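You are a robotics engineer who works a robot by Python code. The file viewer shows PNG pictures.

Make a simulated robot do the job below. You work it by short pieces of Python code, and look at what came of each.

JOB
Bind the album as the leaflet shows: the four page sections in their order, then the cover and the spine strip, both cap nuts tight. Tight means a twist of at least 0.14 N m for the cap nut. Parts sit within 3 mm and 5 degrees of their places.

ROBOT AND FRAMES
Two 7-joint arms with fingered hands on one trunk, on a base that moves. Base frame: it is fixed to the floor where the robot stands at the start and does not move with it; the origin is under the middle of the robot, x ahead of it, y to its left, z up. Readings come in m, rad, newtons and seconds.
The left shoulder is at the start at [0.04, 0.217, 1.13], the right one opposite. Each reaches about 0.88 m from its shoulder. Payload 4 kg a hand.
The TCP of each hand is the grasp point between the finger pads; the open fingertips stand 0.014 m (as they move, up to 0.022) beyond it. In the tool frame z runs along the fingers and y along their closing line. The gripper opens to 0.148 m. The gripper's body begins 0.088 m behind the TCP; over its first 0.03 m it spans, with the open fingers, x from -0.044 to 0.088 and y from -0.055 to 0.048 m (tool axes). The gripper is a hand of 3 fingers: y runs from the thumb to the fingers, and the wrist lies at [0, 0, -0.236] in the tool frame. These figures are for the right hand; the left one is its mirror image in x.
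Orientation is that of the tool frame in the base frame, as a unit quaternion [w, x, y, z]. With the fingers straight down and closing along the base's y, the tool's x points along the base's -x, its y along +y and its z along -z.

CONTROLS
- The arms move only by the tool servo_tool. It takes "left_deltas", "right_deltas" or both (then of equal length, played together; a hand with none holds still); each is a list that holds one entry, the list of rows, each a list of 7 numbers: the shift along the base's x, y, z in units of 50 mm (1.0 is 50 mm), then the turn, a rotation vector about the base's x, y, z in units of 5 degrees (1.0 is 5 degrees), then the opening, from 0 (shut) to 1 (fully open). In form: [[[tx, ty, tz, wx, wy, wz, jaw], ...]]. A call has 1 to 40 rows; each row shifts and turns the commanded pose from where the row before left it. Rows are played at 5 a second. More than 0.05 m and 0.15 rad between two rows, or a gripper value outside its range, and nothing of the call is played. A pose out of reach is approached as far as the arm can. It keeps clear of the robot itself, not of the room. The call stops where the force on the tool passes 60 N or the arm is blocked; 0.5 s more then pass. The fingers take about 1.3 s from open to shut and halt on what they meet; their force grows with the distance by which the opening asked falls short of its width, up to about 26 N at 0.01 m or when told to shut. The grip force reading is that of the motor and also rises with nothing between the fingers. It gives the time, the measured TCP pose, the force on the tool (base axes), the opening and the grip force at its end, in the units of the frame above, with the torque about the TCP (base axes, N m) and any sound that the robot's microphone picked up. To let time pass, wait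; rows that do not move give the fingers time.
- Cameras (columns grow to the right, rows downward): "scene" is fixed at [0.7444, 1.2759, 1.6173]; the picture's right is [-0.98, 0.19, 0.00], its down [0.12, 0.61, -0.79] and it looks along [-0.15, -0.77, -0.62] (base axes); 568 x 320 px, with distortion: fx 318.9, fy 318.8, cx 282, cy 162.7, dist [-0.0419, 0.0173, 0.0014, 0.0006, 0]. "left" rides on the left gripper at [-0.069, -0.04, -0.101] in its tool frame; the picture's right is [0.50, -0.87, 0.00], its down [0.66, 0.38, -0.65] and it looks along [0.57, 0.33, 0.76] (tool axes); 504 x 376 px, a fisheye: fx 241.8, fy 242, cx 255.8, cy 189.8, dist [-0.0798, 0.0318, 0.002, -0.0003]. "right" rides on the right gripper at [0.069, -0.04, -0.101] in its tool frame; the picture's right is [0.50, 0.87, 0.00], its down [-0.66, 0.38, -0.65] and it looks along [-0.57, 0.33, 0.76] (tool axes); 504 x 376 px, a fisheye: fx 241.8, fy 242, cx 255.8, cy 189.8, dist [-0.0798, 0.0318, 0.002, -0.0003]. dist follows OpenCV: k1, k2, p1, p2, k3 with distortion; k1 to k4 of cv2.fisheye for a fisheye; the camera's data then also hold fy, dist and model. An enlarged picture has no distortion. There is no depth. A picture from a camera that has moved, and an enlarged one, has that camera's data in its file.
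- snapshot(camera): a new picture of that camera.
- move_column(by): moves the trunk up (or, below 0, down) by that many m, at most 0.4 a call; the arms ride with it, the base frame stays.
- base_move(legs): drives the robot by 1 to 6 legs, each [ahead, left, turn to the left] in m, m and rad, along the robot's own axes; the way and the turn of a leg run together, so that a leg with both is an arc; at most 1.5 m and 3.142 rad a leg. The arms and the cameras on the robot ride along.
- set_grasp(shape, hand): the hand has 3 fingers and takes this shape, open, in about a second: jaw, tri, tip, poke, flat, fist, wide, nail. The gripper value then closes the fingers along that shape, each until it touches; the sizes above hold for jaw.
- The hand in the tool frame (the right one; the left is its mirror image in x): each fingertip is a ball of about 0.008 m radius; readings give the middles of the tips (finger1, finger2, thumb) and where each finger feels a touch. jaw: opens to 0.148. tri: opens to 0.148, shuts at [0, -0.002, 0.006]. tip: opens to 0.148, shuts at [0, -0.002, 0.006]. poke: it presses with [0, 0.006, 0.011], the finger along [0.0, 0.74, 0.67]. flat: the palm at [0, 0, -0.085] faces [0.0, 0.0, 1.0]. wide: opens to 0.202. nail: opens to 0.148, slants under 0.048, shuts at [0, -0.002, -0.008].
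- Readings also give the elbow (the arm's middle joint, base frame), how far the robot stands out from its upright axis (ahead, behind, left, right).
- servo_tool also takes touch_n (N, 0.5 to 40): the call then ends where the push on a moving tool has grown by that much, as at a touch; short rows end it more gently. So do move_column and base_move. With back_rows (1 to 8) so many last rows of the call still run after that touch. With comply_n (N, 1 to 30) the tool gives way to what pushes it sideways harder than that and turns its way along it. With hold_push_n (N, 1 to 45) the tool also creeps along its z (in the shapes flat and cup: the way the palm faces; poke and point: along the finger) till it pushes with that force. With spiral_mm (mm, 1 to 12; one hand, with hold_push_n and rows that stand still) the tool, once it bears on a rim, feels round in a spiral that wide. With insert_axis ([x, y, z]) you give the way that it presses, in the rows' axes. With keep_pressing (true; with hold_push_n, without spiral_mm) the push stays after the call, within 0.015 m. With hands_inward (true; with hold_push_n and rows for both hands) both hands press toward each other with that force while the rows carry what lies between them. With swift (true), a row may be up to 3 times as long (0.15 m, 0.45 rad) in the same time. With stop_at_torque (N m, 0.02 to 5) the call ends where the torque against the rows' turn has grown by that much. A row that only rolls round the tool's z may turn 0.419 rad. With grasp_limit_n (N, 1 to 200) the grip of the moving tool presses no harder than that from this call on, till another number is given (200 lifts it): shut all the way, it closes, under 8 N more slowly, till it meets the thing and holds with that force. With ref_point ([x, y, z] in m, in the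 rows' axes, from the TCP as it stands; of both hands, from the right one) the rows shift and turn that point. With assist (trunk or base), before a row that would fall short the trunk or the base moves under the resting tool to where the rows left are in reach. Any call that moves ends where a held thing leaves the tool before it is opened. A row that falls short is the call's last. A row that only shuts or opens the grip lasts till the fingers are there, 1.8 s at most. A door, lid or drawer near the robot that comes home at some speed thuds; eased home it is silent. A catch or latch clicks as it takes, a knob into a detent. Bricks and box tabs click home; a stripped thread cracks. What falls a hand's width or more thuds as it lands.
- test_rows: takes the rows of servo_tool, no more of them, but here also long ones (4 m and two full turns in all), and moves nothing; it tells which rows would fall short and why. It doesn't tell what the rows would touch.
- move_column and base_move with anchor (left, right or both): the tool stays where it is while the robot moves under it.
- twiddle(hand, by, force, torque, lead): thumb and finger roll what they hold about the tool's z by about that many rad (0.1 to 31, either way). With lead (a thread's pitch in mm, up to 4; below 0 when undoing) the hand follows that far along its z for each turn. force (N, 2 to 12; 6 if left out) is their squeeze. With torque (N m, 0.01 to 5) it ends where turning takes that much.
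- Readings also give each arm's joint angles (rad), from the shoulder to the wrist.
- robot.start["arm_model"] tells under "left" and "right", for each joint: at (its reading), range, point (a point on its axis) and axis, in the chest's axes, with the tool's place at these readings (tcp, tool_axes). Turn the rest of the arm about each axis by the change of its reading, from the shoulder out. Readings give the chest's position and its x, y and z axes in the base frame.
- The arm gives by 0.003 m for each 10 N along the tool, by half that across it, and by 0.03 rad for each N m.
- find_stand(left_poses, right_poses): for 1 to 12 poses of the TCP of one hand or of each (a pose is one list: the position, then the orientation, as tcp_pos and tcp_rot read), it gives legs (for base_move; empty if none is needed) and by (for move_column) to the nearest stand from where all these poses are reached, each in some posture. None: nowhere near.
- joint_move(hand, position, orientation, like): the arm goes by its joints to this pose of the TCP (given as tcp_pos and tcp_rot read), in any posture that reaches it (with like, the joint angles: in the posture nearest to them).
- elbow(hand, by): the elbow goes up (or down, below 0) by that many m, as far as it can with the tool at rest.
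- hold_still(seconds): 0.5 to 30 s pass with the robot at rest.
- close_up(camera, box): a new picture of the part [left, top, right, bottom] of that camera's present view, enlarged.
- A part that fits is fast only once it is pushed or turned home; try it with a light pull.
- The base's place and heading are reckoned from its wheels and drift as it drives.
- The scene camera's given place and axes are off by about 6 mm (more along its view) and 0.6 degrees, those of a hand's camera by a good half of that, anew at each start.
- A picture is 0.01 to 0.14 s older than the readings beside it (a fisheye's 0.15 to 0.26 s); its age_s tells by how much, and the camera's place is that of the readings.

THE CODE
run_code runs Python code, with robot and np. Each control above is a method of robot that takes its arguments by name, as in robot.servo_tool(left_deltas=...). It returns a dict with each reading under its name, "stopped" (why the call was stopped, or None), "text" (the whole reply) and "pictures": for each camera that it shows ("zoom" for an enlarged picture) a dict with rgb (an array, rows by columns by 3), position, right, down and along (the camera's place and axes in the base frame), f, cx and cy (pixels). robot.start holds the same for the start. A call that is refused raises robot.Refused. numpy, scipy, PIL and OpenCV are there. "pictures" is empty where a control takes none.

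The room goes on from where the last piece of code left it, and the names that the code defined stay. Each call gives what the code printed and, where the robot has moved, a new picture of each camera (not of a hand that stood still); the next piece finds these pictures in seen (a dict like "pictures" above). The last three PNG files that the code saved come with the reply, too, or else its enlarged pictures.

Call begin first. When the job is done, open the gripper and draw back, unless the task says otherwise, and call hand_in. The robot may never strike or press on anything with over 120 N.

Request:
begin()

```text
The code runs in /workdir/runs/start0.
time_s: 0.0
left_tcp_pos: [0.1632, 0.5886, 1.1076]
left_tcp_rot: [0.0, -0.001, 1.0, -0.001]
left_force: [-0.3, 0.5, -0.5]
left_wrist_torque: [-0.01, 0.0, 0.0]
left_width: 0.1482
left_finger_force: 0.1
left_shape: jaw
left_fingertips: [[-0.0715, 0.0402, 0.0062], [0.071, 0.0403, 0.0056], [0.0004, -0.082, 0.0056]]
left_joint angles: [2.002, 0.38, 1.075, 1.834, 0.325, 2.19, 1.581]
left_elbow: [0.3313, 0.3755, 1.278]
right_tcp_pos: [0.3823, 0.0308, 1.2021]
right_tcp_rot: [-0.001, 0.0, 1.0, -0.001]
right_force: [0.2, 0.4, -0.8]
right_wrist_torque: [0.02, -0.01, -0.01]
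right_width: 0.1478
right_finger_force: 0.0
right_shape: jaw
right_fingertips: [[0.0707, 0.0415, 0.0057], [-0.0713, 0.0407, 0.0057], [-0.0005, -0.082, 0.006]]
right_joint angles: [2.178, 0.122, -1.367, 1.482, -1.854, 2.363, 2.201]
right_elbow: [0.3384, -0.2318, 1.3459]
trunk travel left (down, up): [-0.3, 0.206]
robot x, y, heading: [-0.0008, -0.0028, -0.002]
stands out: [0.464, 0.276, 0.643, 0.295]
chest position: [0.0046, 0.003, 1.1295]
chest axes: [[1.0, 0.0, -0.0038], [0.0, 1.0, -0.0018], [0.0038, 0.0018, 1.0]]
at 0 s; pictures: scene, right, left
```

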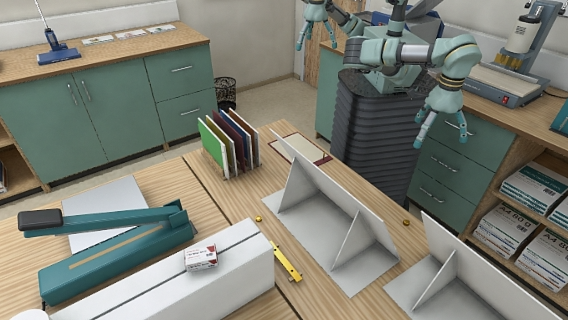

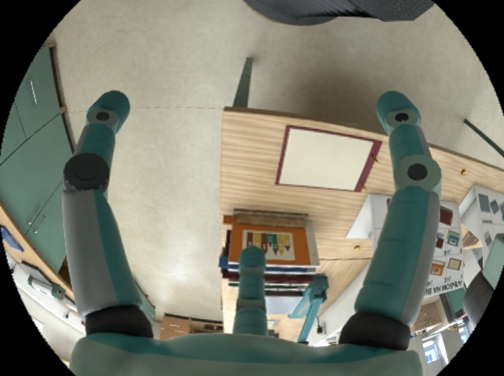

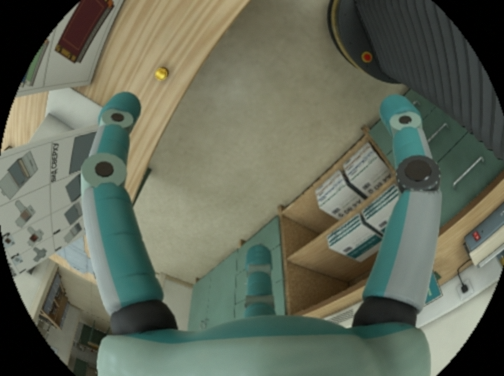

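```python
print(robot.start.keys())
for k,v in robot.start['pictures'].items():
    print(k,{a:b for a,b in v.items() if a!='rgb'})
print(robot.start['arm_model'])
r=robot.close_up(camera='scene',box=[180,90,350,200])
r=robot.close_up(camera='scene',box=[240,120,440,310])
r=robot.close_up(camera='right',box=[200,100,420,300])
```

```text
dict_keys(['stopped', 'text', 'time_s', 'left_tcp_pos', 'left_tcp_rot', 'left_force', 'left_wrist_torque', 'left_width', 'left_finger_force', 'left_shape', 'left_fingertips', 'left_joint angles', 'left_elbow', 'right_tcp_pos', 'right_tcp_rot', 'right_force', 'right_wrist_torque', 'right_width', 'right_finger_force', 'right_shape', 'right_fingertips', 'right_joint angles', 'right_elbow', 'trunk travel left (down, up)', 'robot x, y, heading', 'stands out', 'chest position', 'chest axes', 'pictures', 'arm_model'])
scene {'position': array([0.7444, 1.2759, 1.6173]), 'right': array([-0.9818,  0.1901,  0.    ]), 'down': array([ 0.1176,  0.6076, -0.7855]), 'along': array([-0.1493, -0.7711, -0.6189]), 'f': 318.9, 'cx': 282.0, 'cy': 162.7, 'fy': 318.8, 'dist': array([-0.0419,  0.0173,  0.0014,  0.0006,  0.    ]), 'model': 'radial', 'age_s': 0.04}
right {'position': array([ 0.3149, -0.0087,  1.3019]), 'right': array([-0.5008,  0.8656,  0.0009]), 'down': array([0.6567, 0.3793, 0.6518]), 'along': array([ 0.5639,  0.327 , -0.7584]), 'f': 241.8, 'cx': 255.8, 'cy': 189.8, 'fy': 242.0, 'dist': array([-0.0798,  0.0318,  0.002 , -0.0003]), 'model': 'fisheye', 'age_s': 0.22}
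left {'position': array([0.2328, 0.5492, 1.2062]), 'right': array([-0.4999, -0.8661,  0.0016]), 'down': array([-0.6543,  0.379 ,  0.6544]), 'along': array([-0.5674,  0.3261, -0.7561]), 'f': 241.8, 'cx': 255.8, 'cy': 189.8, 'fy': 242.0, 'dist': array([-0.0798,  0.0318,  0.002 , -0.0003]), 'model': 'fisheye', 'age_s': 0.184}
{'left': {'at': [2.00277, 0.38083, 1.0753, 1.83452, 0.32515, 2.18952, 1.58127], 'range': [[-1.15192, 2.96706], [-0.40143, 2.56563], [-2.56563, 2.56563], [0.03491, 2.51327], [-2.86234, 2.86234], [-2.86234, 2.86234], [-3.00197, 3.00197]], 'point': [[0.0357, 0.1443, 0.0012], [0.0357, 0.2145, 0.0014], [0.1279, 0.2552, 0.0444], [0.3281, 0.3745, 0.1536], [0.2865, 0.4531, 0.1834], [0.1544, 0.5837, 0.2178], [0.1547, 0.5838, 0.1628]], 'axis': [[0.0, -1.0, -0.0018], [-0.4221, -0.0017, 0.9065], [-0.8416, -0.371, -0.3925], [-0.2111, -0.443, 0.8713], [0.6994, -0.6912, -0.1819], [-0.0123, -0.8672, 0.4979], [-0.0066, -0.0026, 1.0]], 'slides': [False, False, False, False, False, False, False], 'tcp': [0.1559, 0.5843, -0.0179], 'tool_axes': [[-1.0, -0.0001, -0.0066], [-0.0001, 1.0, 0.0026], [0.0066, 0.0026, -1.0]]}, 'right': {'at': [2.17817, 0.1227, -1.36607, 1.48091, -1.85302, 2.36265, 2.20051], 'range': [[-1.15192, 2.96706], [-0.40143, 2.56563], [-2.56563, 2.56563], [0.03491, 2.51327], [-2.86234, 2.86234], [-2.86234, 2.86234], [-3.00197, 3.00197]], 'point': [[0.0357, -0.1485, 0.0007], [0.0357, -0.2186, 0.0006], [0.1247, -0.2321, 0.0629], [0.332, -0.2345, 0.2156], [0.3612, -0.1558, 0.2576], [0.3715, 0.0248, 0.3118], [0.3718, 0.025, 0.2568]], 'axis': [[0.0, -1.0, -0.0018], [0.5739, 0.0015, -0.8189], [0.8128, -0.1234, 0.5694], [-0.5823, -0.2032, 0.7872], [0.0544, 0.9563, 0.2872], [-0.507, 0.702, -0.5001], [0.0049, 0.0036, -1.0]], 'slides': [False, False, False, False, False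, False, False], 'tcp': [0.3726, 0.0257, 0.0761], 'tool_axes': [[-1.0, 0.0008, -0.0049], [0.0007, 1.0, 0.0036], [0.0049, 0.0036, -1.0]]}}
at 0 s; pictures: 002_zoom.png, 003_zoom.png, 004_zoom.png
```

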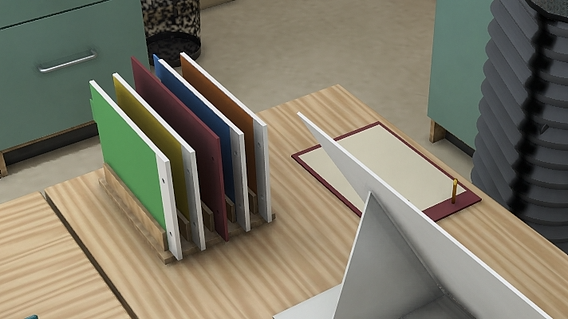

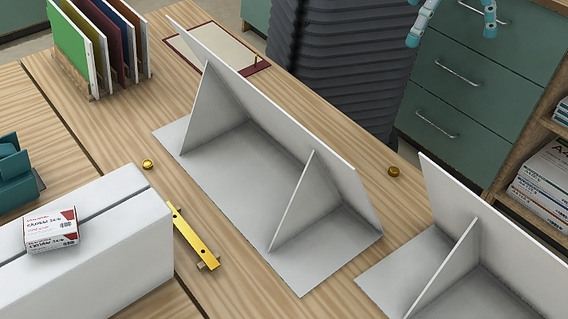

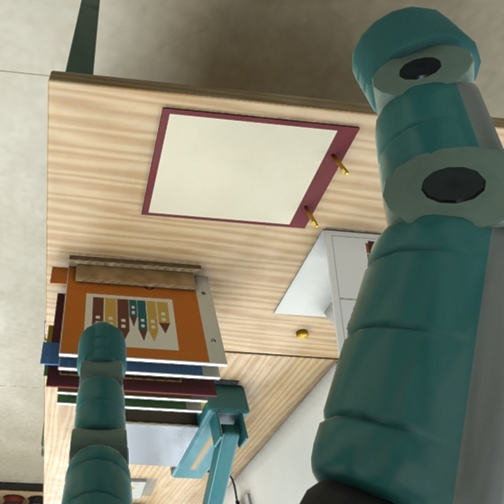

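```python
import cv2, json
from scipy.spatial.transform import Rotation as Rot
from PIL import Image
np.set_printoptions(precision=4,suppress=True,linewidth=150)
def Rq(q): return Rot.from_quat([q[1],q[2],q[3],q[0]])
def qR(R):
    q=R.as_quat(); return [float(q[3]),float(q[0]),float(q[1]),float(q[2])]
def unproj(p,uv):
    uv=np.array(uv,float).reshape(-1,1,2)
    K=np.array([[p['f'],0,p['cx']],[0,p.get('fy',p['f']),p['cy']],[0,0,1]])
    m=p.get('model')
    if m=='fisheye': n=cv2.fisheye.undistortPoints(uv,K,np.array(p['dist'],float)[:4])
    elif m=='radial': n=cv2.undistortPoints(uv,K,np.array(p['dist'],float))
    else: n=cv2.undistortPoints(uv,K,None)
    n=n.reshape(-1,2)
    d=n[:,:1]*p['right']+n[:,1:]*p['down']+p['along']
    return d/np.linalg.norm(d,axis=1,keepdims=True)
def proj(p,X):
    X=np.array(X,float).reshape(-1,3)-p['position']
    c=np.stack([X@p['right'],X@p['down'],X@p['along']],1)
    K=np.array([[p['f'],0,p['cx']],[0,p.get('fy',p['f']),p['cy']],[0,0,1]])
    m=p.get('model')
    if m=='fisheye':
        r=np.hypot(c[:,0],c[:,1]); th=np.arctan2(r,c[:,2]); k=p['dist']
        td=th*(1+k[0]*th**2+k[1]*th**4+k[2]*th**6+k[3]*th**8)
        s=td/np.maximum(r,1e-12)
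        return np.stack([K[0,0]*c[:,0]*s+K[0,2],K[1,1]*c[:,1]*s+K[1,2]],1)
    D=np.array(p['dist'],float) if m=='radial' else None
    return cv2.projectPoints(c.reshape(-1,1,3),np.zeros(3),np.zeros(3),K,D)[0].reshape(-1,2)
def onz(p,uv,z):
    d=unproj(p,uv); t=(z-p['position'][2])/d[:,2]
    return p['position']+d*t[:,None]
def tri(obs):
    A=np.zeros((3,3));b=np.zeros(3);L=[]
    for p,uv in obs:
        d=unproj(p,uv)[0];M=np.eye(3)-np.outer(d,d);A+=M;b+=M@p['position'];L.append((M,p['position']))
    X=np.linalg.solve(A,b)
    return X,[round(float(np.linalg.norm(M@(X-o))),4) for M,o in L]
S=robot.start['pictures']
a=robot.close_up(camera='scene',box=[180,90,350,200])['pictures']['zoom']
b=robot.close_up(camera='right',box=[200,100,420,300])['pictures']['zoom']
print({k:v for k,v in a.items() if k!='rgb'},a['rgb'].shape)
print({k:v for k,v in b.items() if k!='rgb'},b['rgb'].shape)
# corners of back
for ua,ub in [((380,122),(163,108)),((291,155),(141,213)),((482,199),(359,127)),((456,179),(346,173))]:
    print(tri([(a,ua),(b,ub)]))
r=robot.close_up(camera='left',box=[0,0,200,150])
r=robot.close_up(camera='left',box=[0,120,130,290])
r=robot.close_up(camera='right',box=[380,170,504,320])
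```

```text
{'position': array([0.7444, 1.2759, 1.6173]), 'right': array([-0.9818,  0.1901,  0.    ]), 'down': array([ 0.1176,  0.6076, -0.7855]), 'along': array([-0.1493, -0.7711, -0.6189]), 'f': 918.8, 'cx': 333.6, 'cy': 211.1, 'age_s': 0.04} (319, 568, 3)
{'position': array([ 0.3149, -0.0087,  1.3019]), 'right': array([-0.5008,  0.8656,  0.0009]), 'down': array([0.6567, 0.3793, 0.6518]), 'along': array([ 0.5639,  0.327 , -0.7584]), 'f': 416.9, 'cx': 107.9, 'cy': 222.9, 'age_s': 0.22} (504, 504, 3)
(array([0.4577, 0.1467, 0.8714]), [0.0027, 0.0027])
(array([0.599 , 0.207 , 0.8702]), [0.0003, 0.0003])
(array([0.366 , 0.3552, 0.8689]), [0.0021, 0.0021])
(array([0.4064, 0.3569, 0.909 ]), [0.0024, 0.0024])
at 0 s; pictures: 007_zoom.png, 008_zoom.png, 009_zoom.png
```

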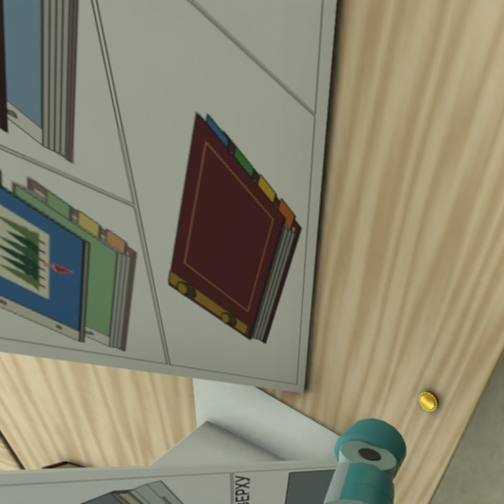

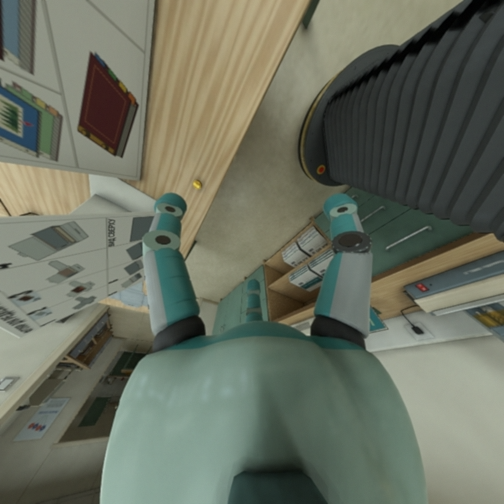

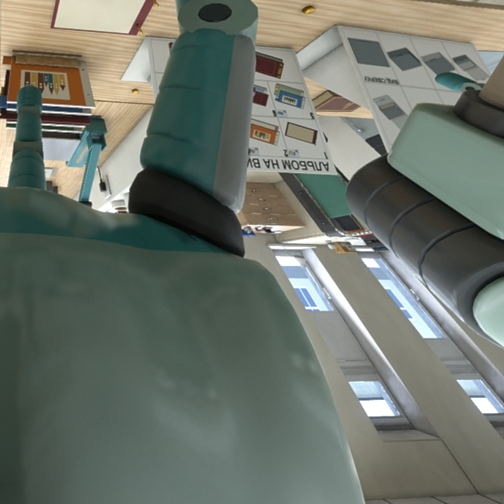

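```python
def save(img,name,scale=1):
    im=Image.fromarray(np.ascontiguousarray(img).astype(np.uint8))
    if scale!=1: im=im.resize((int(im.width*scale),int(im.height*scale)),Image.LANCZOS)
    im.save(name)
def warp(p,O,ex,ey,w,h,res):
    # picture of plane: pixel (c,r) -> O+ex*c*res+ey*r*res
    c,r=np.meshgrid(np.arange(w),np.arange(h))
    X=np.array(O)+c[...,None]*res*np.array(ex)+r[...,None]*res*np.array(ey)
    uv=proj(p,X.reshape(-1,3)).reshape(h,w,2).astype(np.float32)
    return cv2.remap(p['rgb'],uv[...,0],uv[...,1],cv2.INTER_CUBIC)
img=warp(S['scene'],[1.2,1.3,0.865],[0,-1,0],[-1,0,0],900,800,0.0015)
for x in np.arange(0,1.21,0.1):
    r_=int((1.2-x)/0.0015); cv2.line(img,(0,r_),(15,r_),(255,0,0),1); cv2.putText(img,'%.1f'%x,(16,r_+4),0,0.4,(255,0,0))
for y in np.arange(0,1.31,0.1):
    c_=int((1.3-y)/0.0015); cv2.line(img,(c_,785),(c_,799),(255,0,0),1); cv2.putText(img,'%.1f'%y,(c_-10,780),0,0.4,(255,0,0))
save(img,'top.png')
```

```text
at 0 s; pictures: top.png
```

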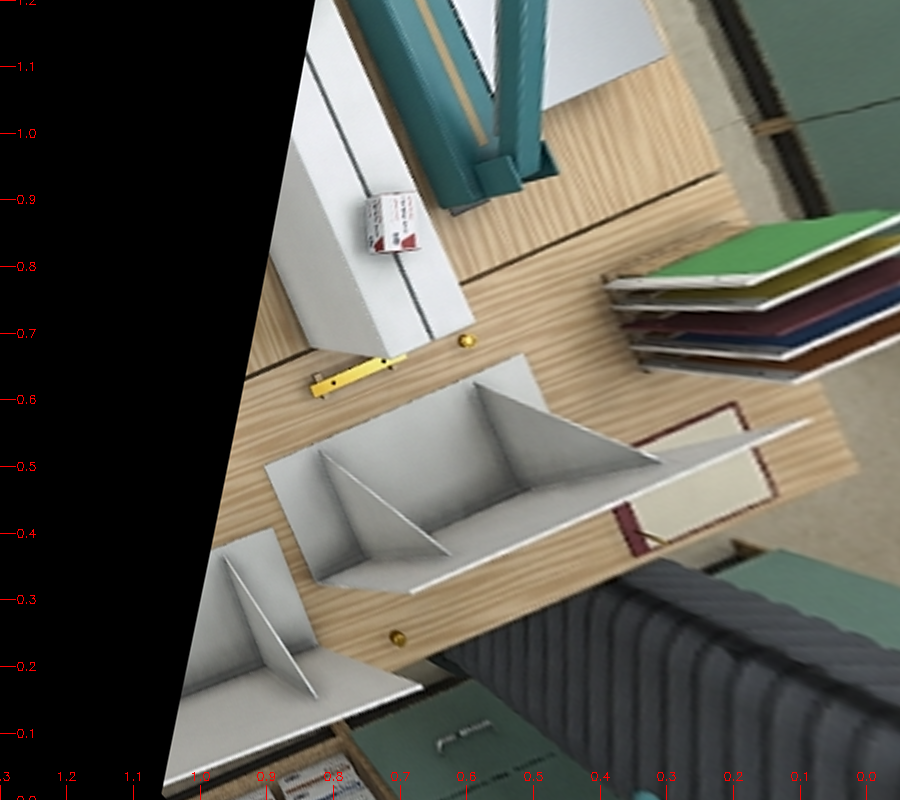

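```python
TH=np.radians(23.3); U=np.array([np.cos(TH),np.sin(TH),0]); V=np.array([-np.sin(TH),np.cos(TH),0]); Z=np.array([0,0,1.])
def uv(X): X=np.array(X); return np.stack([X@U,X@V,X@Z],-1)
def W(u,v,z): return u*U+v*V+z*Z
def onplane(p,px,n,c):
    d=unproj(p,px); t=(c-p['position']@n)/(d@n); return p['position']+d*t[:,None]
sc=S['scene']
print('stand base',uv(onz(sc,[(262,199),(350,297),(399,260),(383,287)],0.865)))
vv=uv(onz(sc,[(262,199),(350,297)],0.865))[:,1]
print('top',uv(onplane(sc,[(269,129)],V,vv[0])),uv(onplane(sc,[(382,221)],V,vv[1])))
print('cabinet floor',uv(onz(sc,[(316,137),(410,205),(460,240),(294,76)],0.0)))
print('table corner',uv(onz(sc,[(284,119),(182,155),(420,222)],0.865)))
last=dict(robot.start)
def upd(r):
    global last
    last={**last,**{k:v for k,v in r.items() if k!='pictures'}}
    return r
def pose(h): return np.array(last[h+'_tcp_pos'],float),Rq(last[h+'_tcp_rot'])
def mkrows(p0,R0,p1,R1,jaw,step=0.04,astep=0.12,nmin=1):
    dp=np.array(p1)-p0; rv=(R1*R0.inv()).as_rotvec()
    n=max(nmin,int(np.ceil(np.linalg.norm(dp)/step-1e-9)),int(np.ceil(np.linalg.norm(rv)/astep-1e-9)))
    return [[*map(float,dp/n/0.05),*map(float,np.degrees(rv)/n/5),float(jaw)] for i in range(n)]
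def Rz(a): return Rot.from_euler('z',a,degrees=True)
p,R=pose('left')
for ang in (-100,-127):
    rows=mkrows(p,R,[0.25,0.6,1.17],Rz(ang)*R,1)
    print(robot.test_rows(left_deltas=[rows])['text'])
```

```text
stand base [[0.816  0.2123 0.865 ]
 [0.8155 0.6313 0.865 ]
 [0.6282 0.629  0.865 ]
 [0.7267 0.6595 0.865 ]]
top [[0.7806 0.2123 1.1267]] [[0.7727 0.6313 1.1205]]
cabinet floor [[-0.4375 -0.9579  0.    ]
 [-0.442   0.0868  0.    ]
 [-0.4535  0.4668  0.    ]
 [-1.0851 -2.1927  0.    ]]
table corner [[ 0.4596 -0.1763  0.865 ]
 [ 0.9497 -0.175   0.865 ]
 [ 0.4642  0.5748  0.865 ]]
every row is in reach
left fingertips at the last pose, as now bent (base frame): [[0.278, 0.522, 1.165], [0.303, 0.662, 1.165], [0.169, 0.613, 1.165]]
every row is in reach
left fingertips at the last pose, as now bent (base frame): [[0.241, 0.517, 1.165], [0.326, 0.631, 1.165], [0.185, 0.648, 1.165]]
at 0 s; pictures: scene
```

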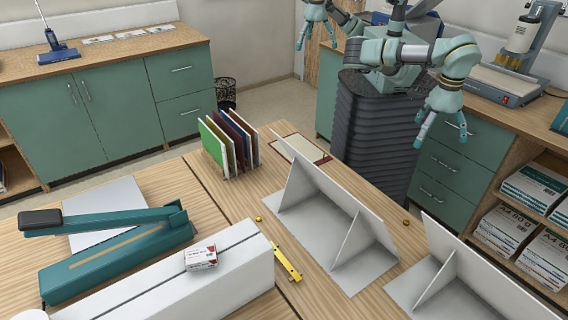

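```python
JAW={'left':1.0,'right':1.0}
def brief(r,h):
    print(h,'t',r.get('time_s'),'stop:',r.get('stopped'),'uvz',uv(r[h+'_tcp_pos']),'F',r[h+'_force'],'T',r[h+'_wrist_torque'],'w',r[h+'_width'],'g',r[h+'_finger_force'])
def goto(h,p1=None,R1=None,jaw=None,step=0.04,astep=0.12,test=False,nmin=1,quiet=False,**kw):
    p0,R0=pose(h)
    if p1 is None: p1=p0
    if R1 is None: R1=R0
    if jaw is None: jaw=JAW[h]
    rows=mkrows(p0,R0,p1,R1,jaw,step,astep,nmin)
    if test:
        print(robot.test_rows(**{h+'_deltas':[rows[:40]]})['text']); return
    JAW[h]=jaw
    for i in range(0,len(rows),40):
        r=upd(robot.servo_tool(**{h+'_deltas':[rows[i:i+40]]},**kw))
        if r['stopped']: break
    if not quiet:
        brief(r,h)
        p,R=pose(h); e=np.linalg.norm(p-p1); ea=np.degrees((R*R1.inv()).magnitude())
        if e>0.003 or ea>1.5: print('   off by',uv(p-p1),round(ea,1),'deg')
    return r
RDOWN=Rq([0,0,1,0])
r=goto('left',W(0.46,0.42,1.15),Rz(-127)*RDOWN)
print(r['text'])
L1=r['pictures']
```

```text
left t 5.2 stop: None uvz [0.4602 0.4193 1.1499] F [0.2, -0.1, -0.7] T [0.02, -0.02, 0.01] w 0.1482 g 0.1
time_s: 5.2
left_tcp_pos: [0.2568, 0.5671, 1.1499]
left_tcp_rot: [0.001, 0.894, 0.447, -0.002]
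left_force: [0.2, -0.1, -0.7]
left_wrist_torque: [0.02, -0.02, 0.01]
left_width: 0.1482
left_finger_force: 0.1
left_shape: jaw
left_fingertips: [[-0.0715, 0.0402, 0.0062], [0.071, 0.0403, 0.0056], [0.0004, -0.082, 0.0056]]
left_joint angles: [2.484, 0.112, 1.602, 1.66, 0.161, 1.674, 0.323]
left_elbow: [0.2607, 0.2874, 1.4118]
right_tcp_pos: [0.3824, 0.0307, 1.202]
right_tcp_rot: [-0.001, 0.0, 1.0, -0.002]
right_force: [-0.1, 0.4, 0.3]
right_wrist_torque: [-0.01, -0.03, -0.02]
right_width: 0.1478
right_finger_force: 0.0
right_shape: jaw
right_fingertips: [[0.0707, 0.0415, 0.0057], [-0.0713, 0.0407, 0.0057], [-0.0005, -0.082, 0.006]]
right_joint angles: [2.178, 0.122, -1.367, 1.48, -1.854, 2.363, 2.201]
right_elbow: [0.3384, -0.2318, 1.3459]
left joints allow a turn about the tool's z of: [4.014, -3.84]
trunk travel left (down, up): [-0.3, 0.206]
robot x, y, heading: [-0.0008, -0.0028, -0.002]
stands out: [0.465, 0.276, 0.628, 0.295]
chest position: [0.0045, 0.0026, 1.13]
chest axes: [[1.0, 0.0, -0.0037], [0.0, 1.0, -0.0015], [0.0037, 0.0015, 1.0]]
at 5 s; pictures: scene, left
```

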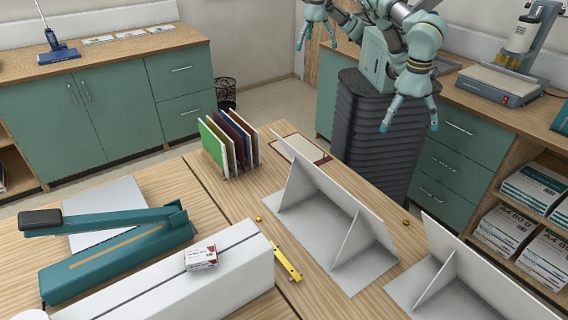

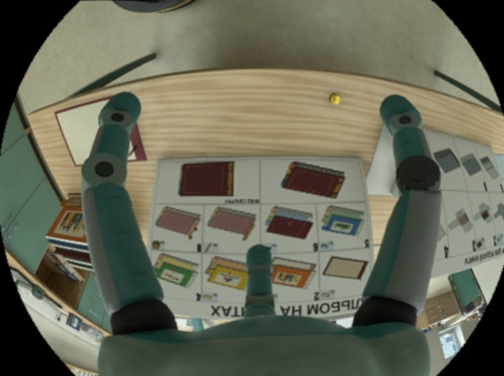

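```python
def RV(axis,deg): return Rot.from_rotvec(np.array(axis,float)*np.radians(deg))
r=goto('left',W(0.55,0.42,1.17),RV(V,-25)*Rz(-127)*RDOWN)
L2=r['pictures']
def zoom(cam,box,name=None,rot=False,scale=1):
    z=robot.close_up(camera=cam,box=[int(b) for b in box])['pictures']['zoom']
    if name: save(z['rgb'][::-1,::-1] if rot else z['rgb'],name,scale)
    return z
def zoomat(cam,p,X,half,name=None,rot=False,scale=1):
    c=proj(p,X)[0]
    return zoom(cam,[c[0]-half,c[1]-half,c[0]+half,c[1]+half],name,rot,scale)
z1=zoomat('left',L2['left'],W(0.70,0.42,1.0),125,'a.png',True,2)
```

```text
left t 6.6 stop: None uvz [0.5482 0.4189 1.1707] F [-0.2, -0.5, 0.3] T [-0.01, -0.01, 0.02] w 0.1482 g 0.2
Traceback (most recent call last):
  File "code6", line 12, in <module>
    z1=zoomat('left',L2['left'],W(0.70,0.42,1.0),125,'a.png',True,2)
                     ~~^^^^^^^^
KeyError: 'left'
at 7 s; pictures: scene, left
```

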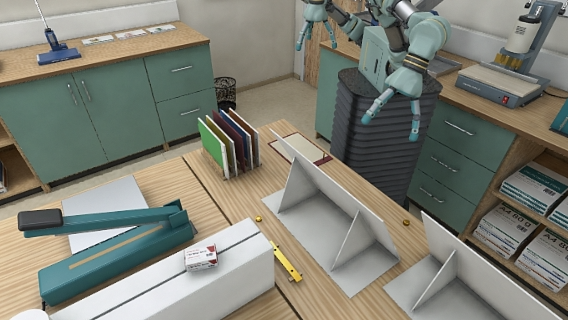

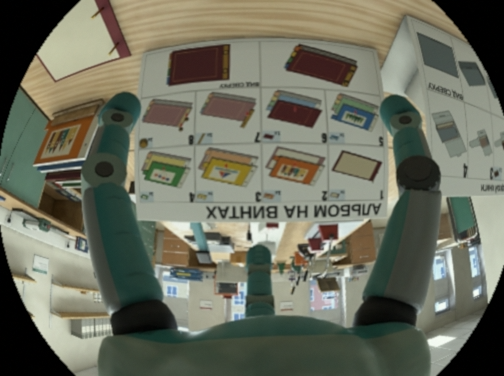

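```python
print(r['pictures'].keys(), seen.keys())
def snap(cam): return robot.snapshot(camera=cam)['pictures'][cam]
L2=snap('left')
z=zoom('left',[255,100,395,230],'a.png',True,2)
z=zoom('left',[130,100,270,230],'b.png',True,2)
z=zoom('left',[135,20,385,120],'c.png',True,2)
```

```text
dict_keys([]) dict_keys(['scene', 'right', 'left'])
at 7 s; pictures: a.png, b.png, c.png
```

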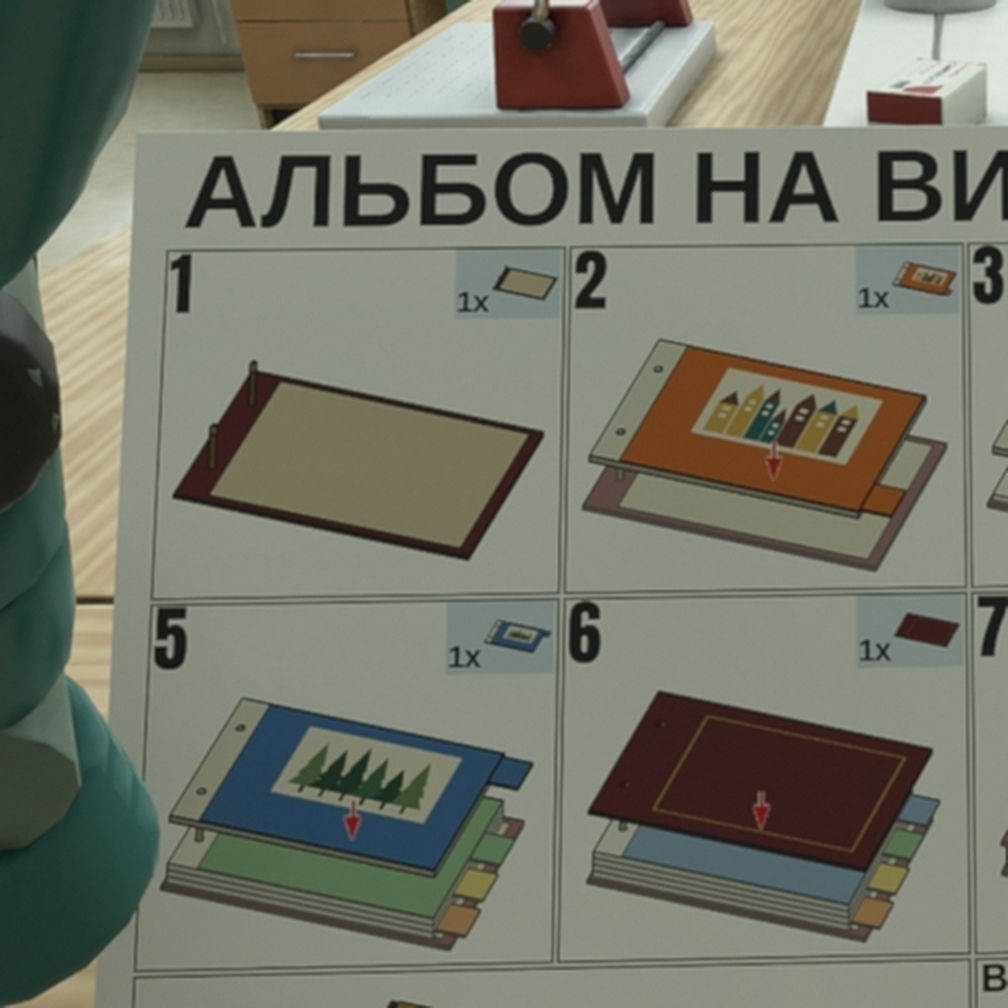

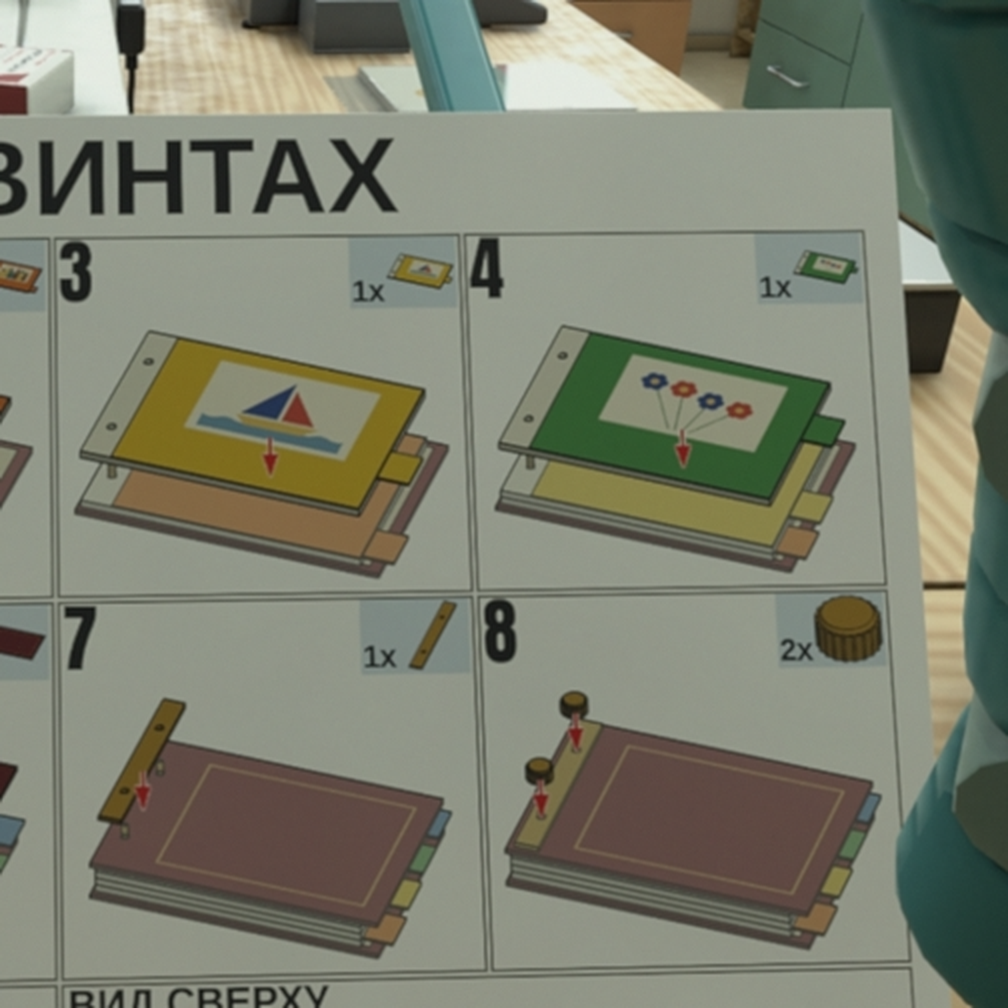

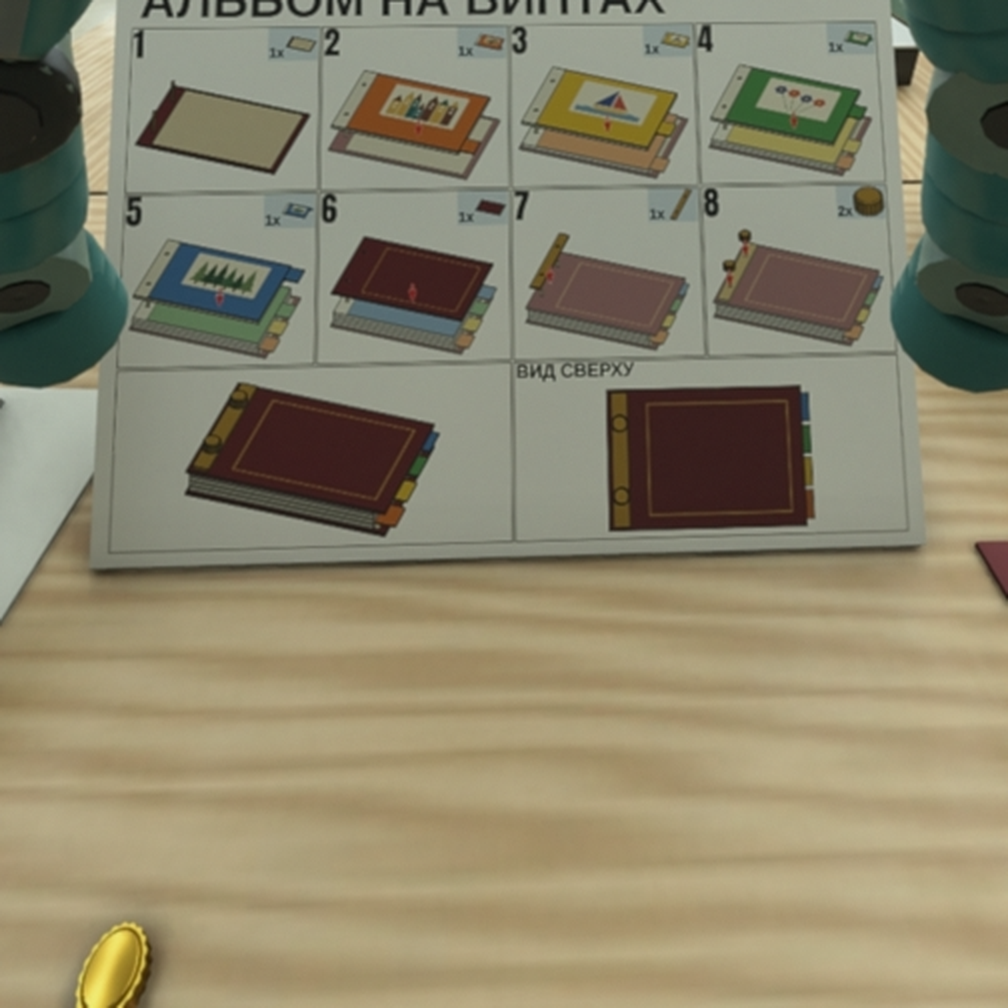

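```python
r=goto('left',W(0.50,0.55,1.20),Rz(40)*RV(V,-25)*Rz(-127)*RDOWN)
L3=snap('left')
z=zoomat('left',L3,W(0.64,0.88,1.0),100,'a.png',True,2)
Rp=snap('right')
z=zoom('right',[200,190,330,310],'b.png',True,2)
z=zoom('right',[265,105,395,215],'c.png',True,2)
```

```text
left t 8.4 stop: None uvz [0.5018 0.5517 1.2007] F [0.7, 0.1, -0.5] T [0.0, 0.0, -0.02] w 0.1482 g 0.0
at 8 s; pictures: scene, left, a.png, b.png, c.png
```

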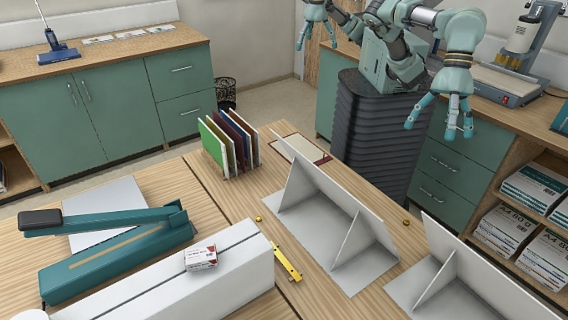

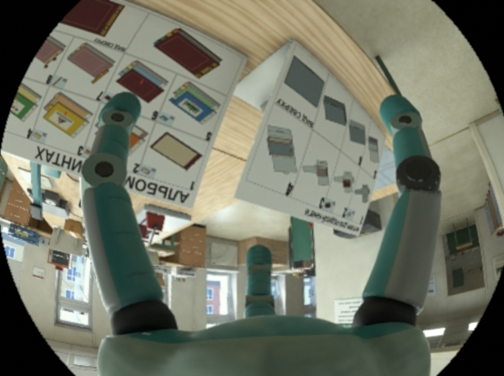

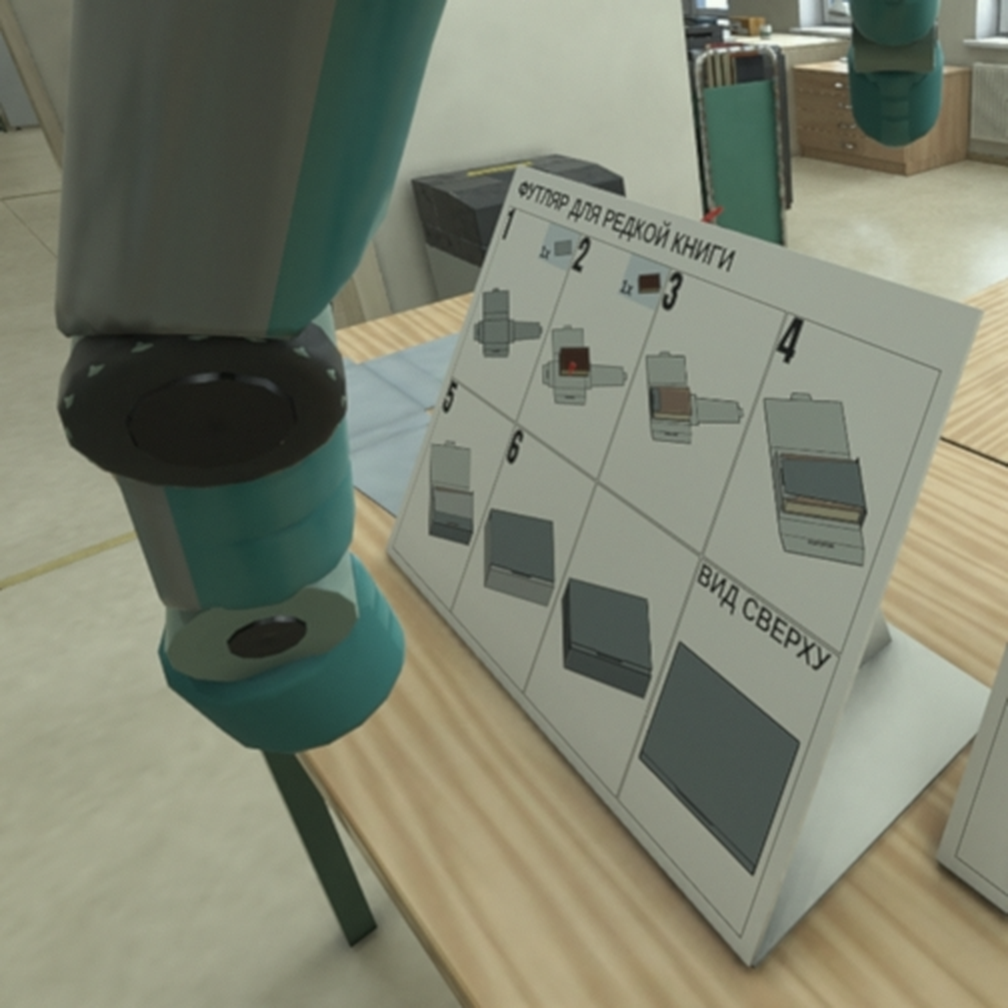

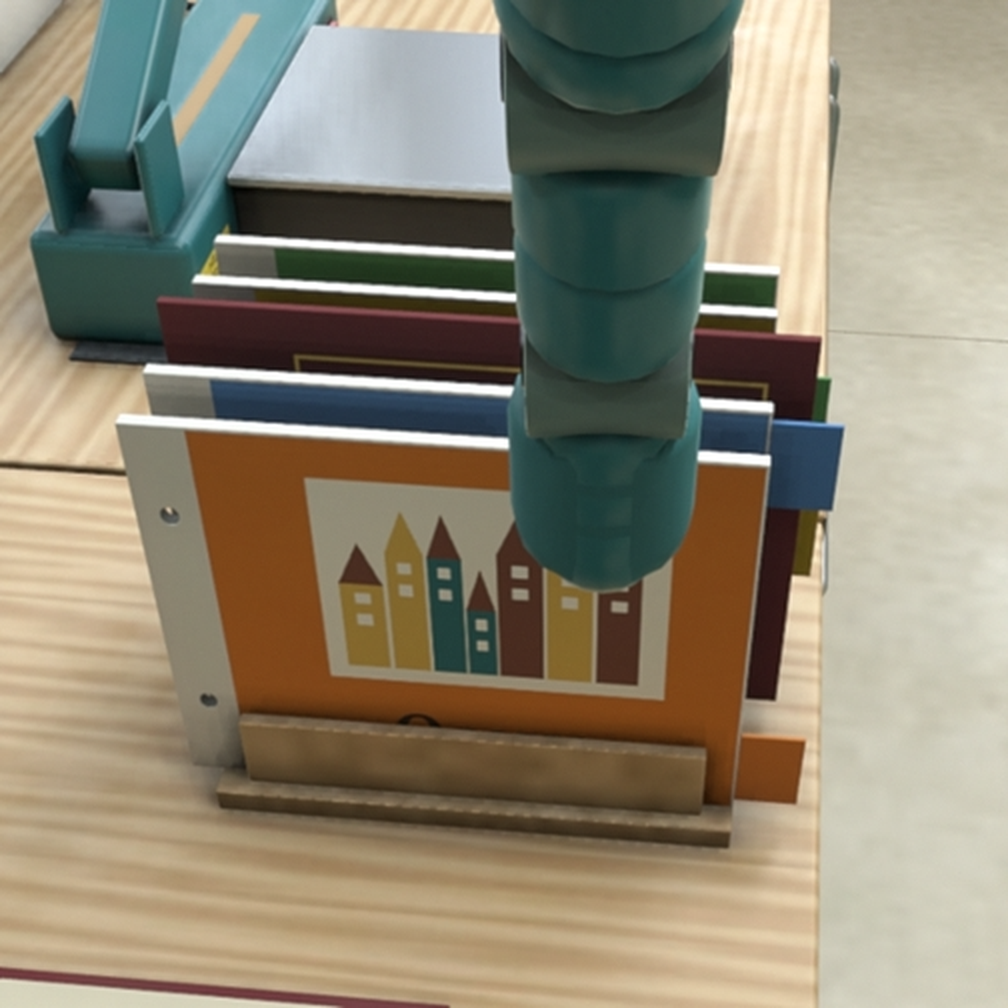

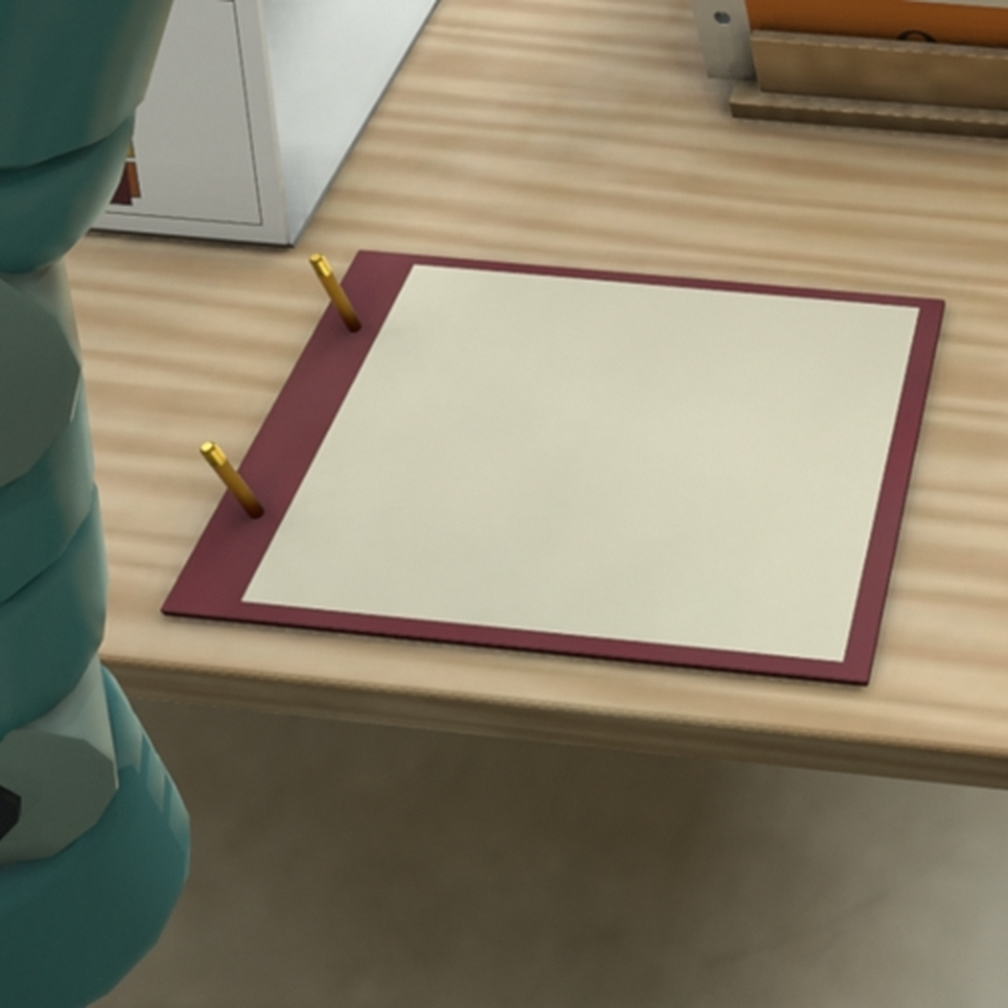

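```python
def d2(x,y,s=2,n=504): return (n-1-((x+0.5)/s-0.5), n-1-((y+0.5)/s-0.5))
zc=z
zb=zoom('right',[200,190,330,310])
sa=zoom('scene',[192,100,272,190],'a.png',False,2)
sb=zoom('scene',[262,120,342,175],'b.png',False,2)
print(sa['rgb'].shape,sb['rgb'].shape)
print('back',uv(onz(zc,[d2(360,251),d2(944,300),d2(868,682),d2(163,610),d2(353,328),d2(255,514)],0.869)))
for ua,ub in [((182,54),(768,459)),((266,125),(118,421)),((159,56),(772,406)),((243,133),(146,369)),((132,58),(821,339)),((219,139),(158,299)),((114,74),(777,313)),((194,149),(193,281)),((91,81),(779,270)),((168,160),(216,240))]:
    X,e=tri([(a,ua),(zb,d2(*ub))]); print(uv(X),e)
```

```text
(319, 568, 3) (319, 568, 3)
back [[ 0.632   0.1822  0.869 ]
 [ 0.6343 -0.0457  0.869 ]
 [ 0.4809 -0.0483  0.869 ]
 [ 0.4785  0.1803  0.869 ]
 [ 0.5955  0.1688  0.869 ]
 [ 0.5157  0.1676  0.869 ]]
[ 0.7406 -0.1384  1.0232] [0.0006, 0.0006]
[0.7371 0.0707 1.0226] [0.001, 0.001]
[ 0.7709 -0.1399  1.0265] [0.0035, 0.0035]
[0.7686 0.0708 1.0231] [0.001, 0.001]
[ 0.8049 -0.153   1.0301] [0.001, 0.001]
[0.8024 0.0752 1.0299] [0.0011, 0.0011]
[ 0.837  -0.1384  1.0227] [0.002, 0.002]
[0.8314 0.071  1.0236] [0.0006, 0.0006]
[ 0.8686 -0.1379  1.0229] [0.002, 0.002]
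[0.8651 0.072  1.0224] [0.0003, 0.0003]
at 8 s; pictures: a.png, b.png
```

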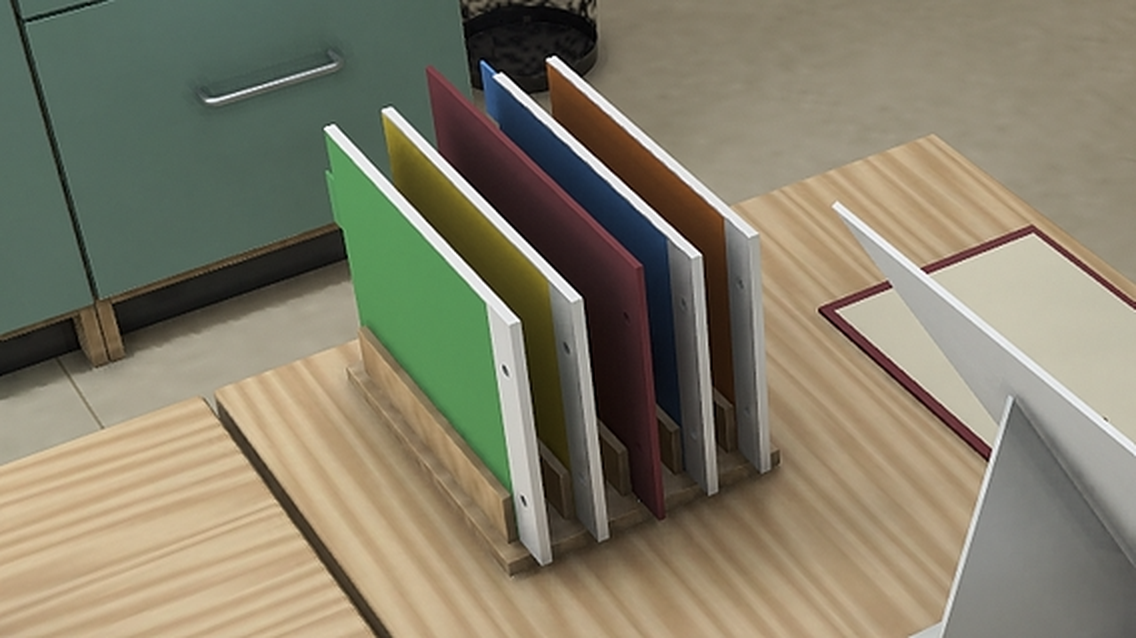

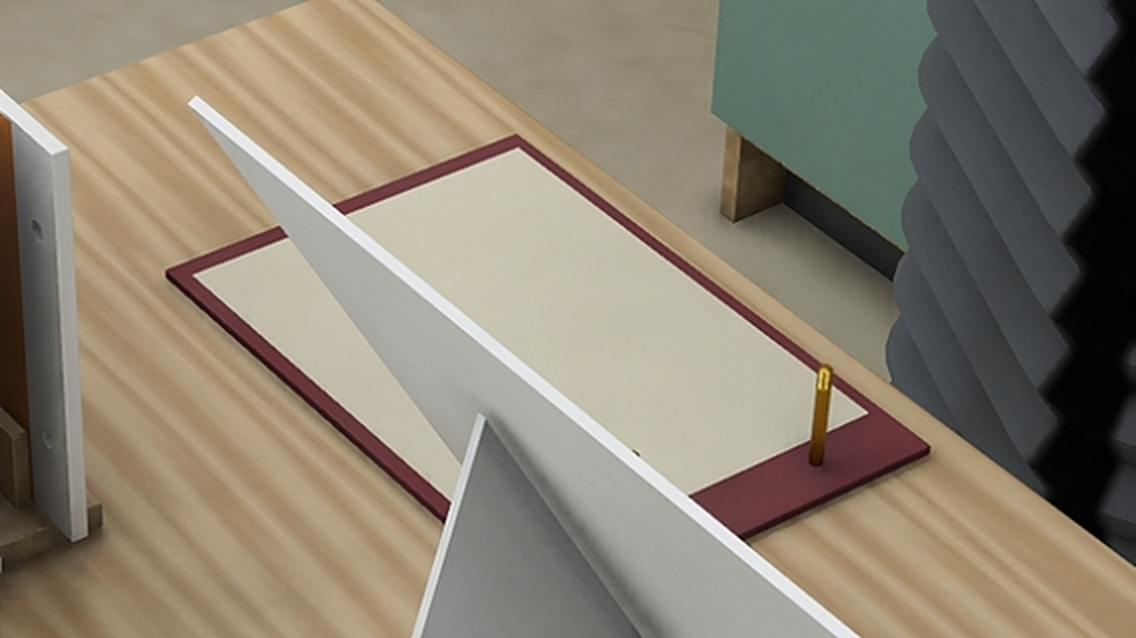

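```python
AM=robot.start['arm_model']
from scipy.optimize import least_squares
def fk(h,q,allp=False):
    m=AM[h]; R=np.eye(3); t=np.zeros(3); pts=[]
    for i in range(7):
        a=np.array(m['axis'][i]); a=a/np.linalg.norm(a); p=np.array(m['point'][i])
        pts.append(R@p+t)
        Ri=cv2.Rodrigues(a*(q[i]-m['at'][i]))[0]
        t=R@(p-Ri@p)+t; R=R@Ri
    T=R@np.array(m['tcp'])+t; Rt=R@np.array(m['tool_axes']).T
    return (T,Rt,pts) if allp else (T,Rt)
def ik(h,p,Rm,q0,w=0.003):
    lo,hi=np.array(AM[h]['range']).T; mid=(lo+hi)/2; hw=(hi-lo)/2
    def f(q):
        T,Rt=fk(h,q)
        return np.r_[(T-p),0.3*cv2.Rodrigues(Rt@Rm.T)[0].ravel(),w*((q-mid)/hw)**3]
    s=least_squares(f,np.clip(q0,lo+1e-3,hi-1e-3),bounds=(lo,hi),max_nfev=60)
    return s.x,np.linalg.norm(s.fun[:6]),np.min(np.minimum(s.x-lo,hi-s.x))
def Rax(y,z):
    y=np.array(y,float);z=np.array(z,float);z/=np.linalg.norm(z);y=y-z*(y@z);y/=np.linalg.norm(y)
    return Rot.from_matrix(np.stack([np.cross(y,z),y,z],1))
RG=Rax(U,V); RP=Rax(-Z,V)
import time
t0=time.time()
for (su,sv,hd,cz) in [(0.15,-0.05,0,1.2),(0.15,-0.15,0,1.2),(0.2,-0.25,15,1.2)]:
    Rb=Rz(23.3+hd); O=W(su,sv,cz)
    print(su,sv,hd,cz)
    q=np.array([0.8,0.8,-0.8,1.2,-1,1.3,1])
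    for P,R in [(W(0.74,-0.12,0.97),RG),(W(0.87,-0.12,0.97),RG),(W(0.8,-0.12,1.1),RG),(W(0.556,-0.02,1.1),RP),(W(0.556,-0.02,0.93),RV(U,-7)*RP)]:
        q,e,m=ik('right',Rb.inv().apply(P-O),(Rb.inv()*R).as_matrix(),q)
        print(q,round(e,4),round(m,2),uv(Rb.apply(fk('right',q,True)[2][3])+O))
print(time.time()-t0)
print(robot.find_stand(right_poses=[[*map(float,P),*qR(R)] for P,R in [(W(0.74,-0.12,0.97),RG),(W(0.87,-0.12,0.97),RG),(W(0.8,-0.12,1.1),RG),(W(0.556,-0.02,1.1),RP),(W(0.556,-0.02,0.93),RV(U,-7)*RP)]])['text'])
```

```text
0.15 -0.05 0 1.2
[ 1.1987  0.53   -1.6391  0.897  -0.3471  1.4265  2.3085] 0.0 0.69 [ 0.4931 -0.4271  1.0795]
[ 1.2402  0.2056 -1.5497  0.1909 -0.5616  1.7484  2.2801] 0.0641 0.16 [ 0.5303 -0.3135  1.0844]
[ 1.4306  0.4225 -1.6626  0.6584 -0.3895  1.5953  2.4745] 0.0 0.53 [ 0.5275 -0.391   1.1507]
[ 1.9766  0.5062 -2.5656  2.0905  1.064   1.0018  3.002 ] 0.0023 0.0 [ 0.496  -0.4316  1.3076]
[ 1.5508  0.5084 -2.4523  1.842   0.8958  0.8365  3.002 ] 0.0001 0.0 [ 0.5136 -0.4296  1.1718]
0.15 -0.15 0 1.2
[ 1.2354  0.3834 -1.7296  0.9511 -0.1547  1.1899  2.3325] 0.0 0.67 [ 0.5149 -0.4775  1.082 ]
[ 1.2463  0.062  -1.6261  0.1914 -0.4092  1.571   2.3467] 0.0601 0.16 [ 0.5329 -0.3611  1.0835]
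[ 1.4643  0.2903 -1.7646  0.7332 -0.1771  1.3464  2.5181] 0.0 0.48 [ 0.5416 -0.4448  1.1579]
[ 1.7084  0.4358 -2.1156  2.02    1.3342  0.5673  2.9919] 0.0001 0.01 [ 0.5264 -0.4996  1.2331]
[ 1.4486  0.332  -2.2635  1.7789  1.1432  0.6421  2.9305] 0.0001 0.07 [ 0.5338 -0.4657  1.1397]
0.2 -0.25 15 1.2
[ 1.2177  0.6733 -1.7682  1.5057  0.3437  0.657   2.1067] 0.0 0.8 [ 0.6178 -0.5761  1.0907]
[ 1.2035  0.3629 -1.6174  0.6303 -0.1899  1.2508  2.3604] 0.0 0.6 [ 0.6347 -0.4648  1.0739]
[ 1.5724  0.6534 -1.9218  1.4323  0.3744  0.7317  2.3461] 0.0 0.64 [ 0.6394 -0.5652  1.1915]
[ 1.5252  0.4884 -1.9062  2.2353  2.2798  0.6197  1.9229] 0.0 0.28 [ 0.6526 -0.5065  1.1764]
[ 1.09    0.4862 -1.8233  1.9798  2.1376  0.3774  1.8473] 0.0 0.53 [ 0.6139 -0.5151  1.0392]
2.2265777587890625
legs: [[0.375, -0.225, 0.0], [0.0, 0.0, 1.047]]
by: 0.0
at 8 s; pictures: scene
```

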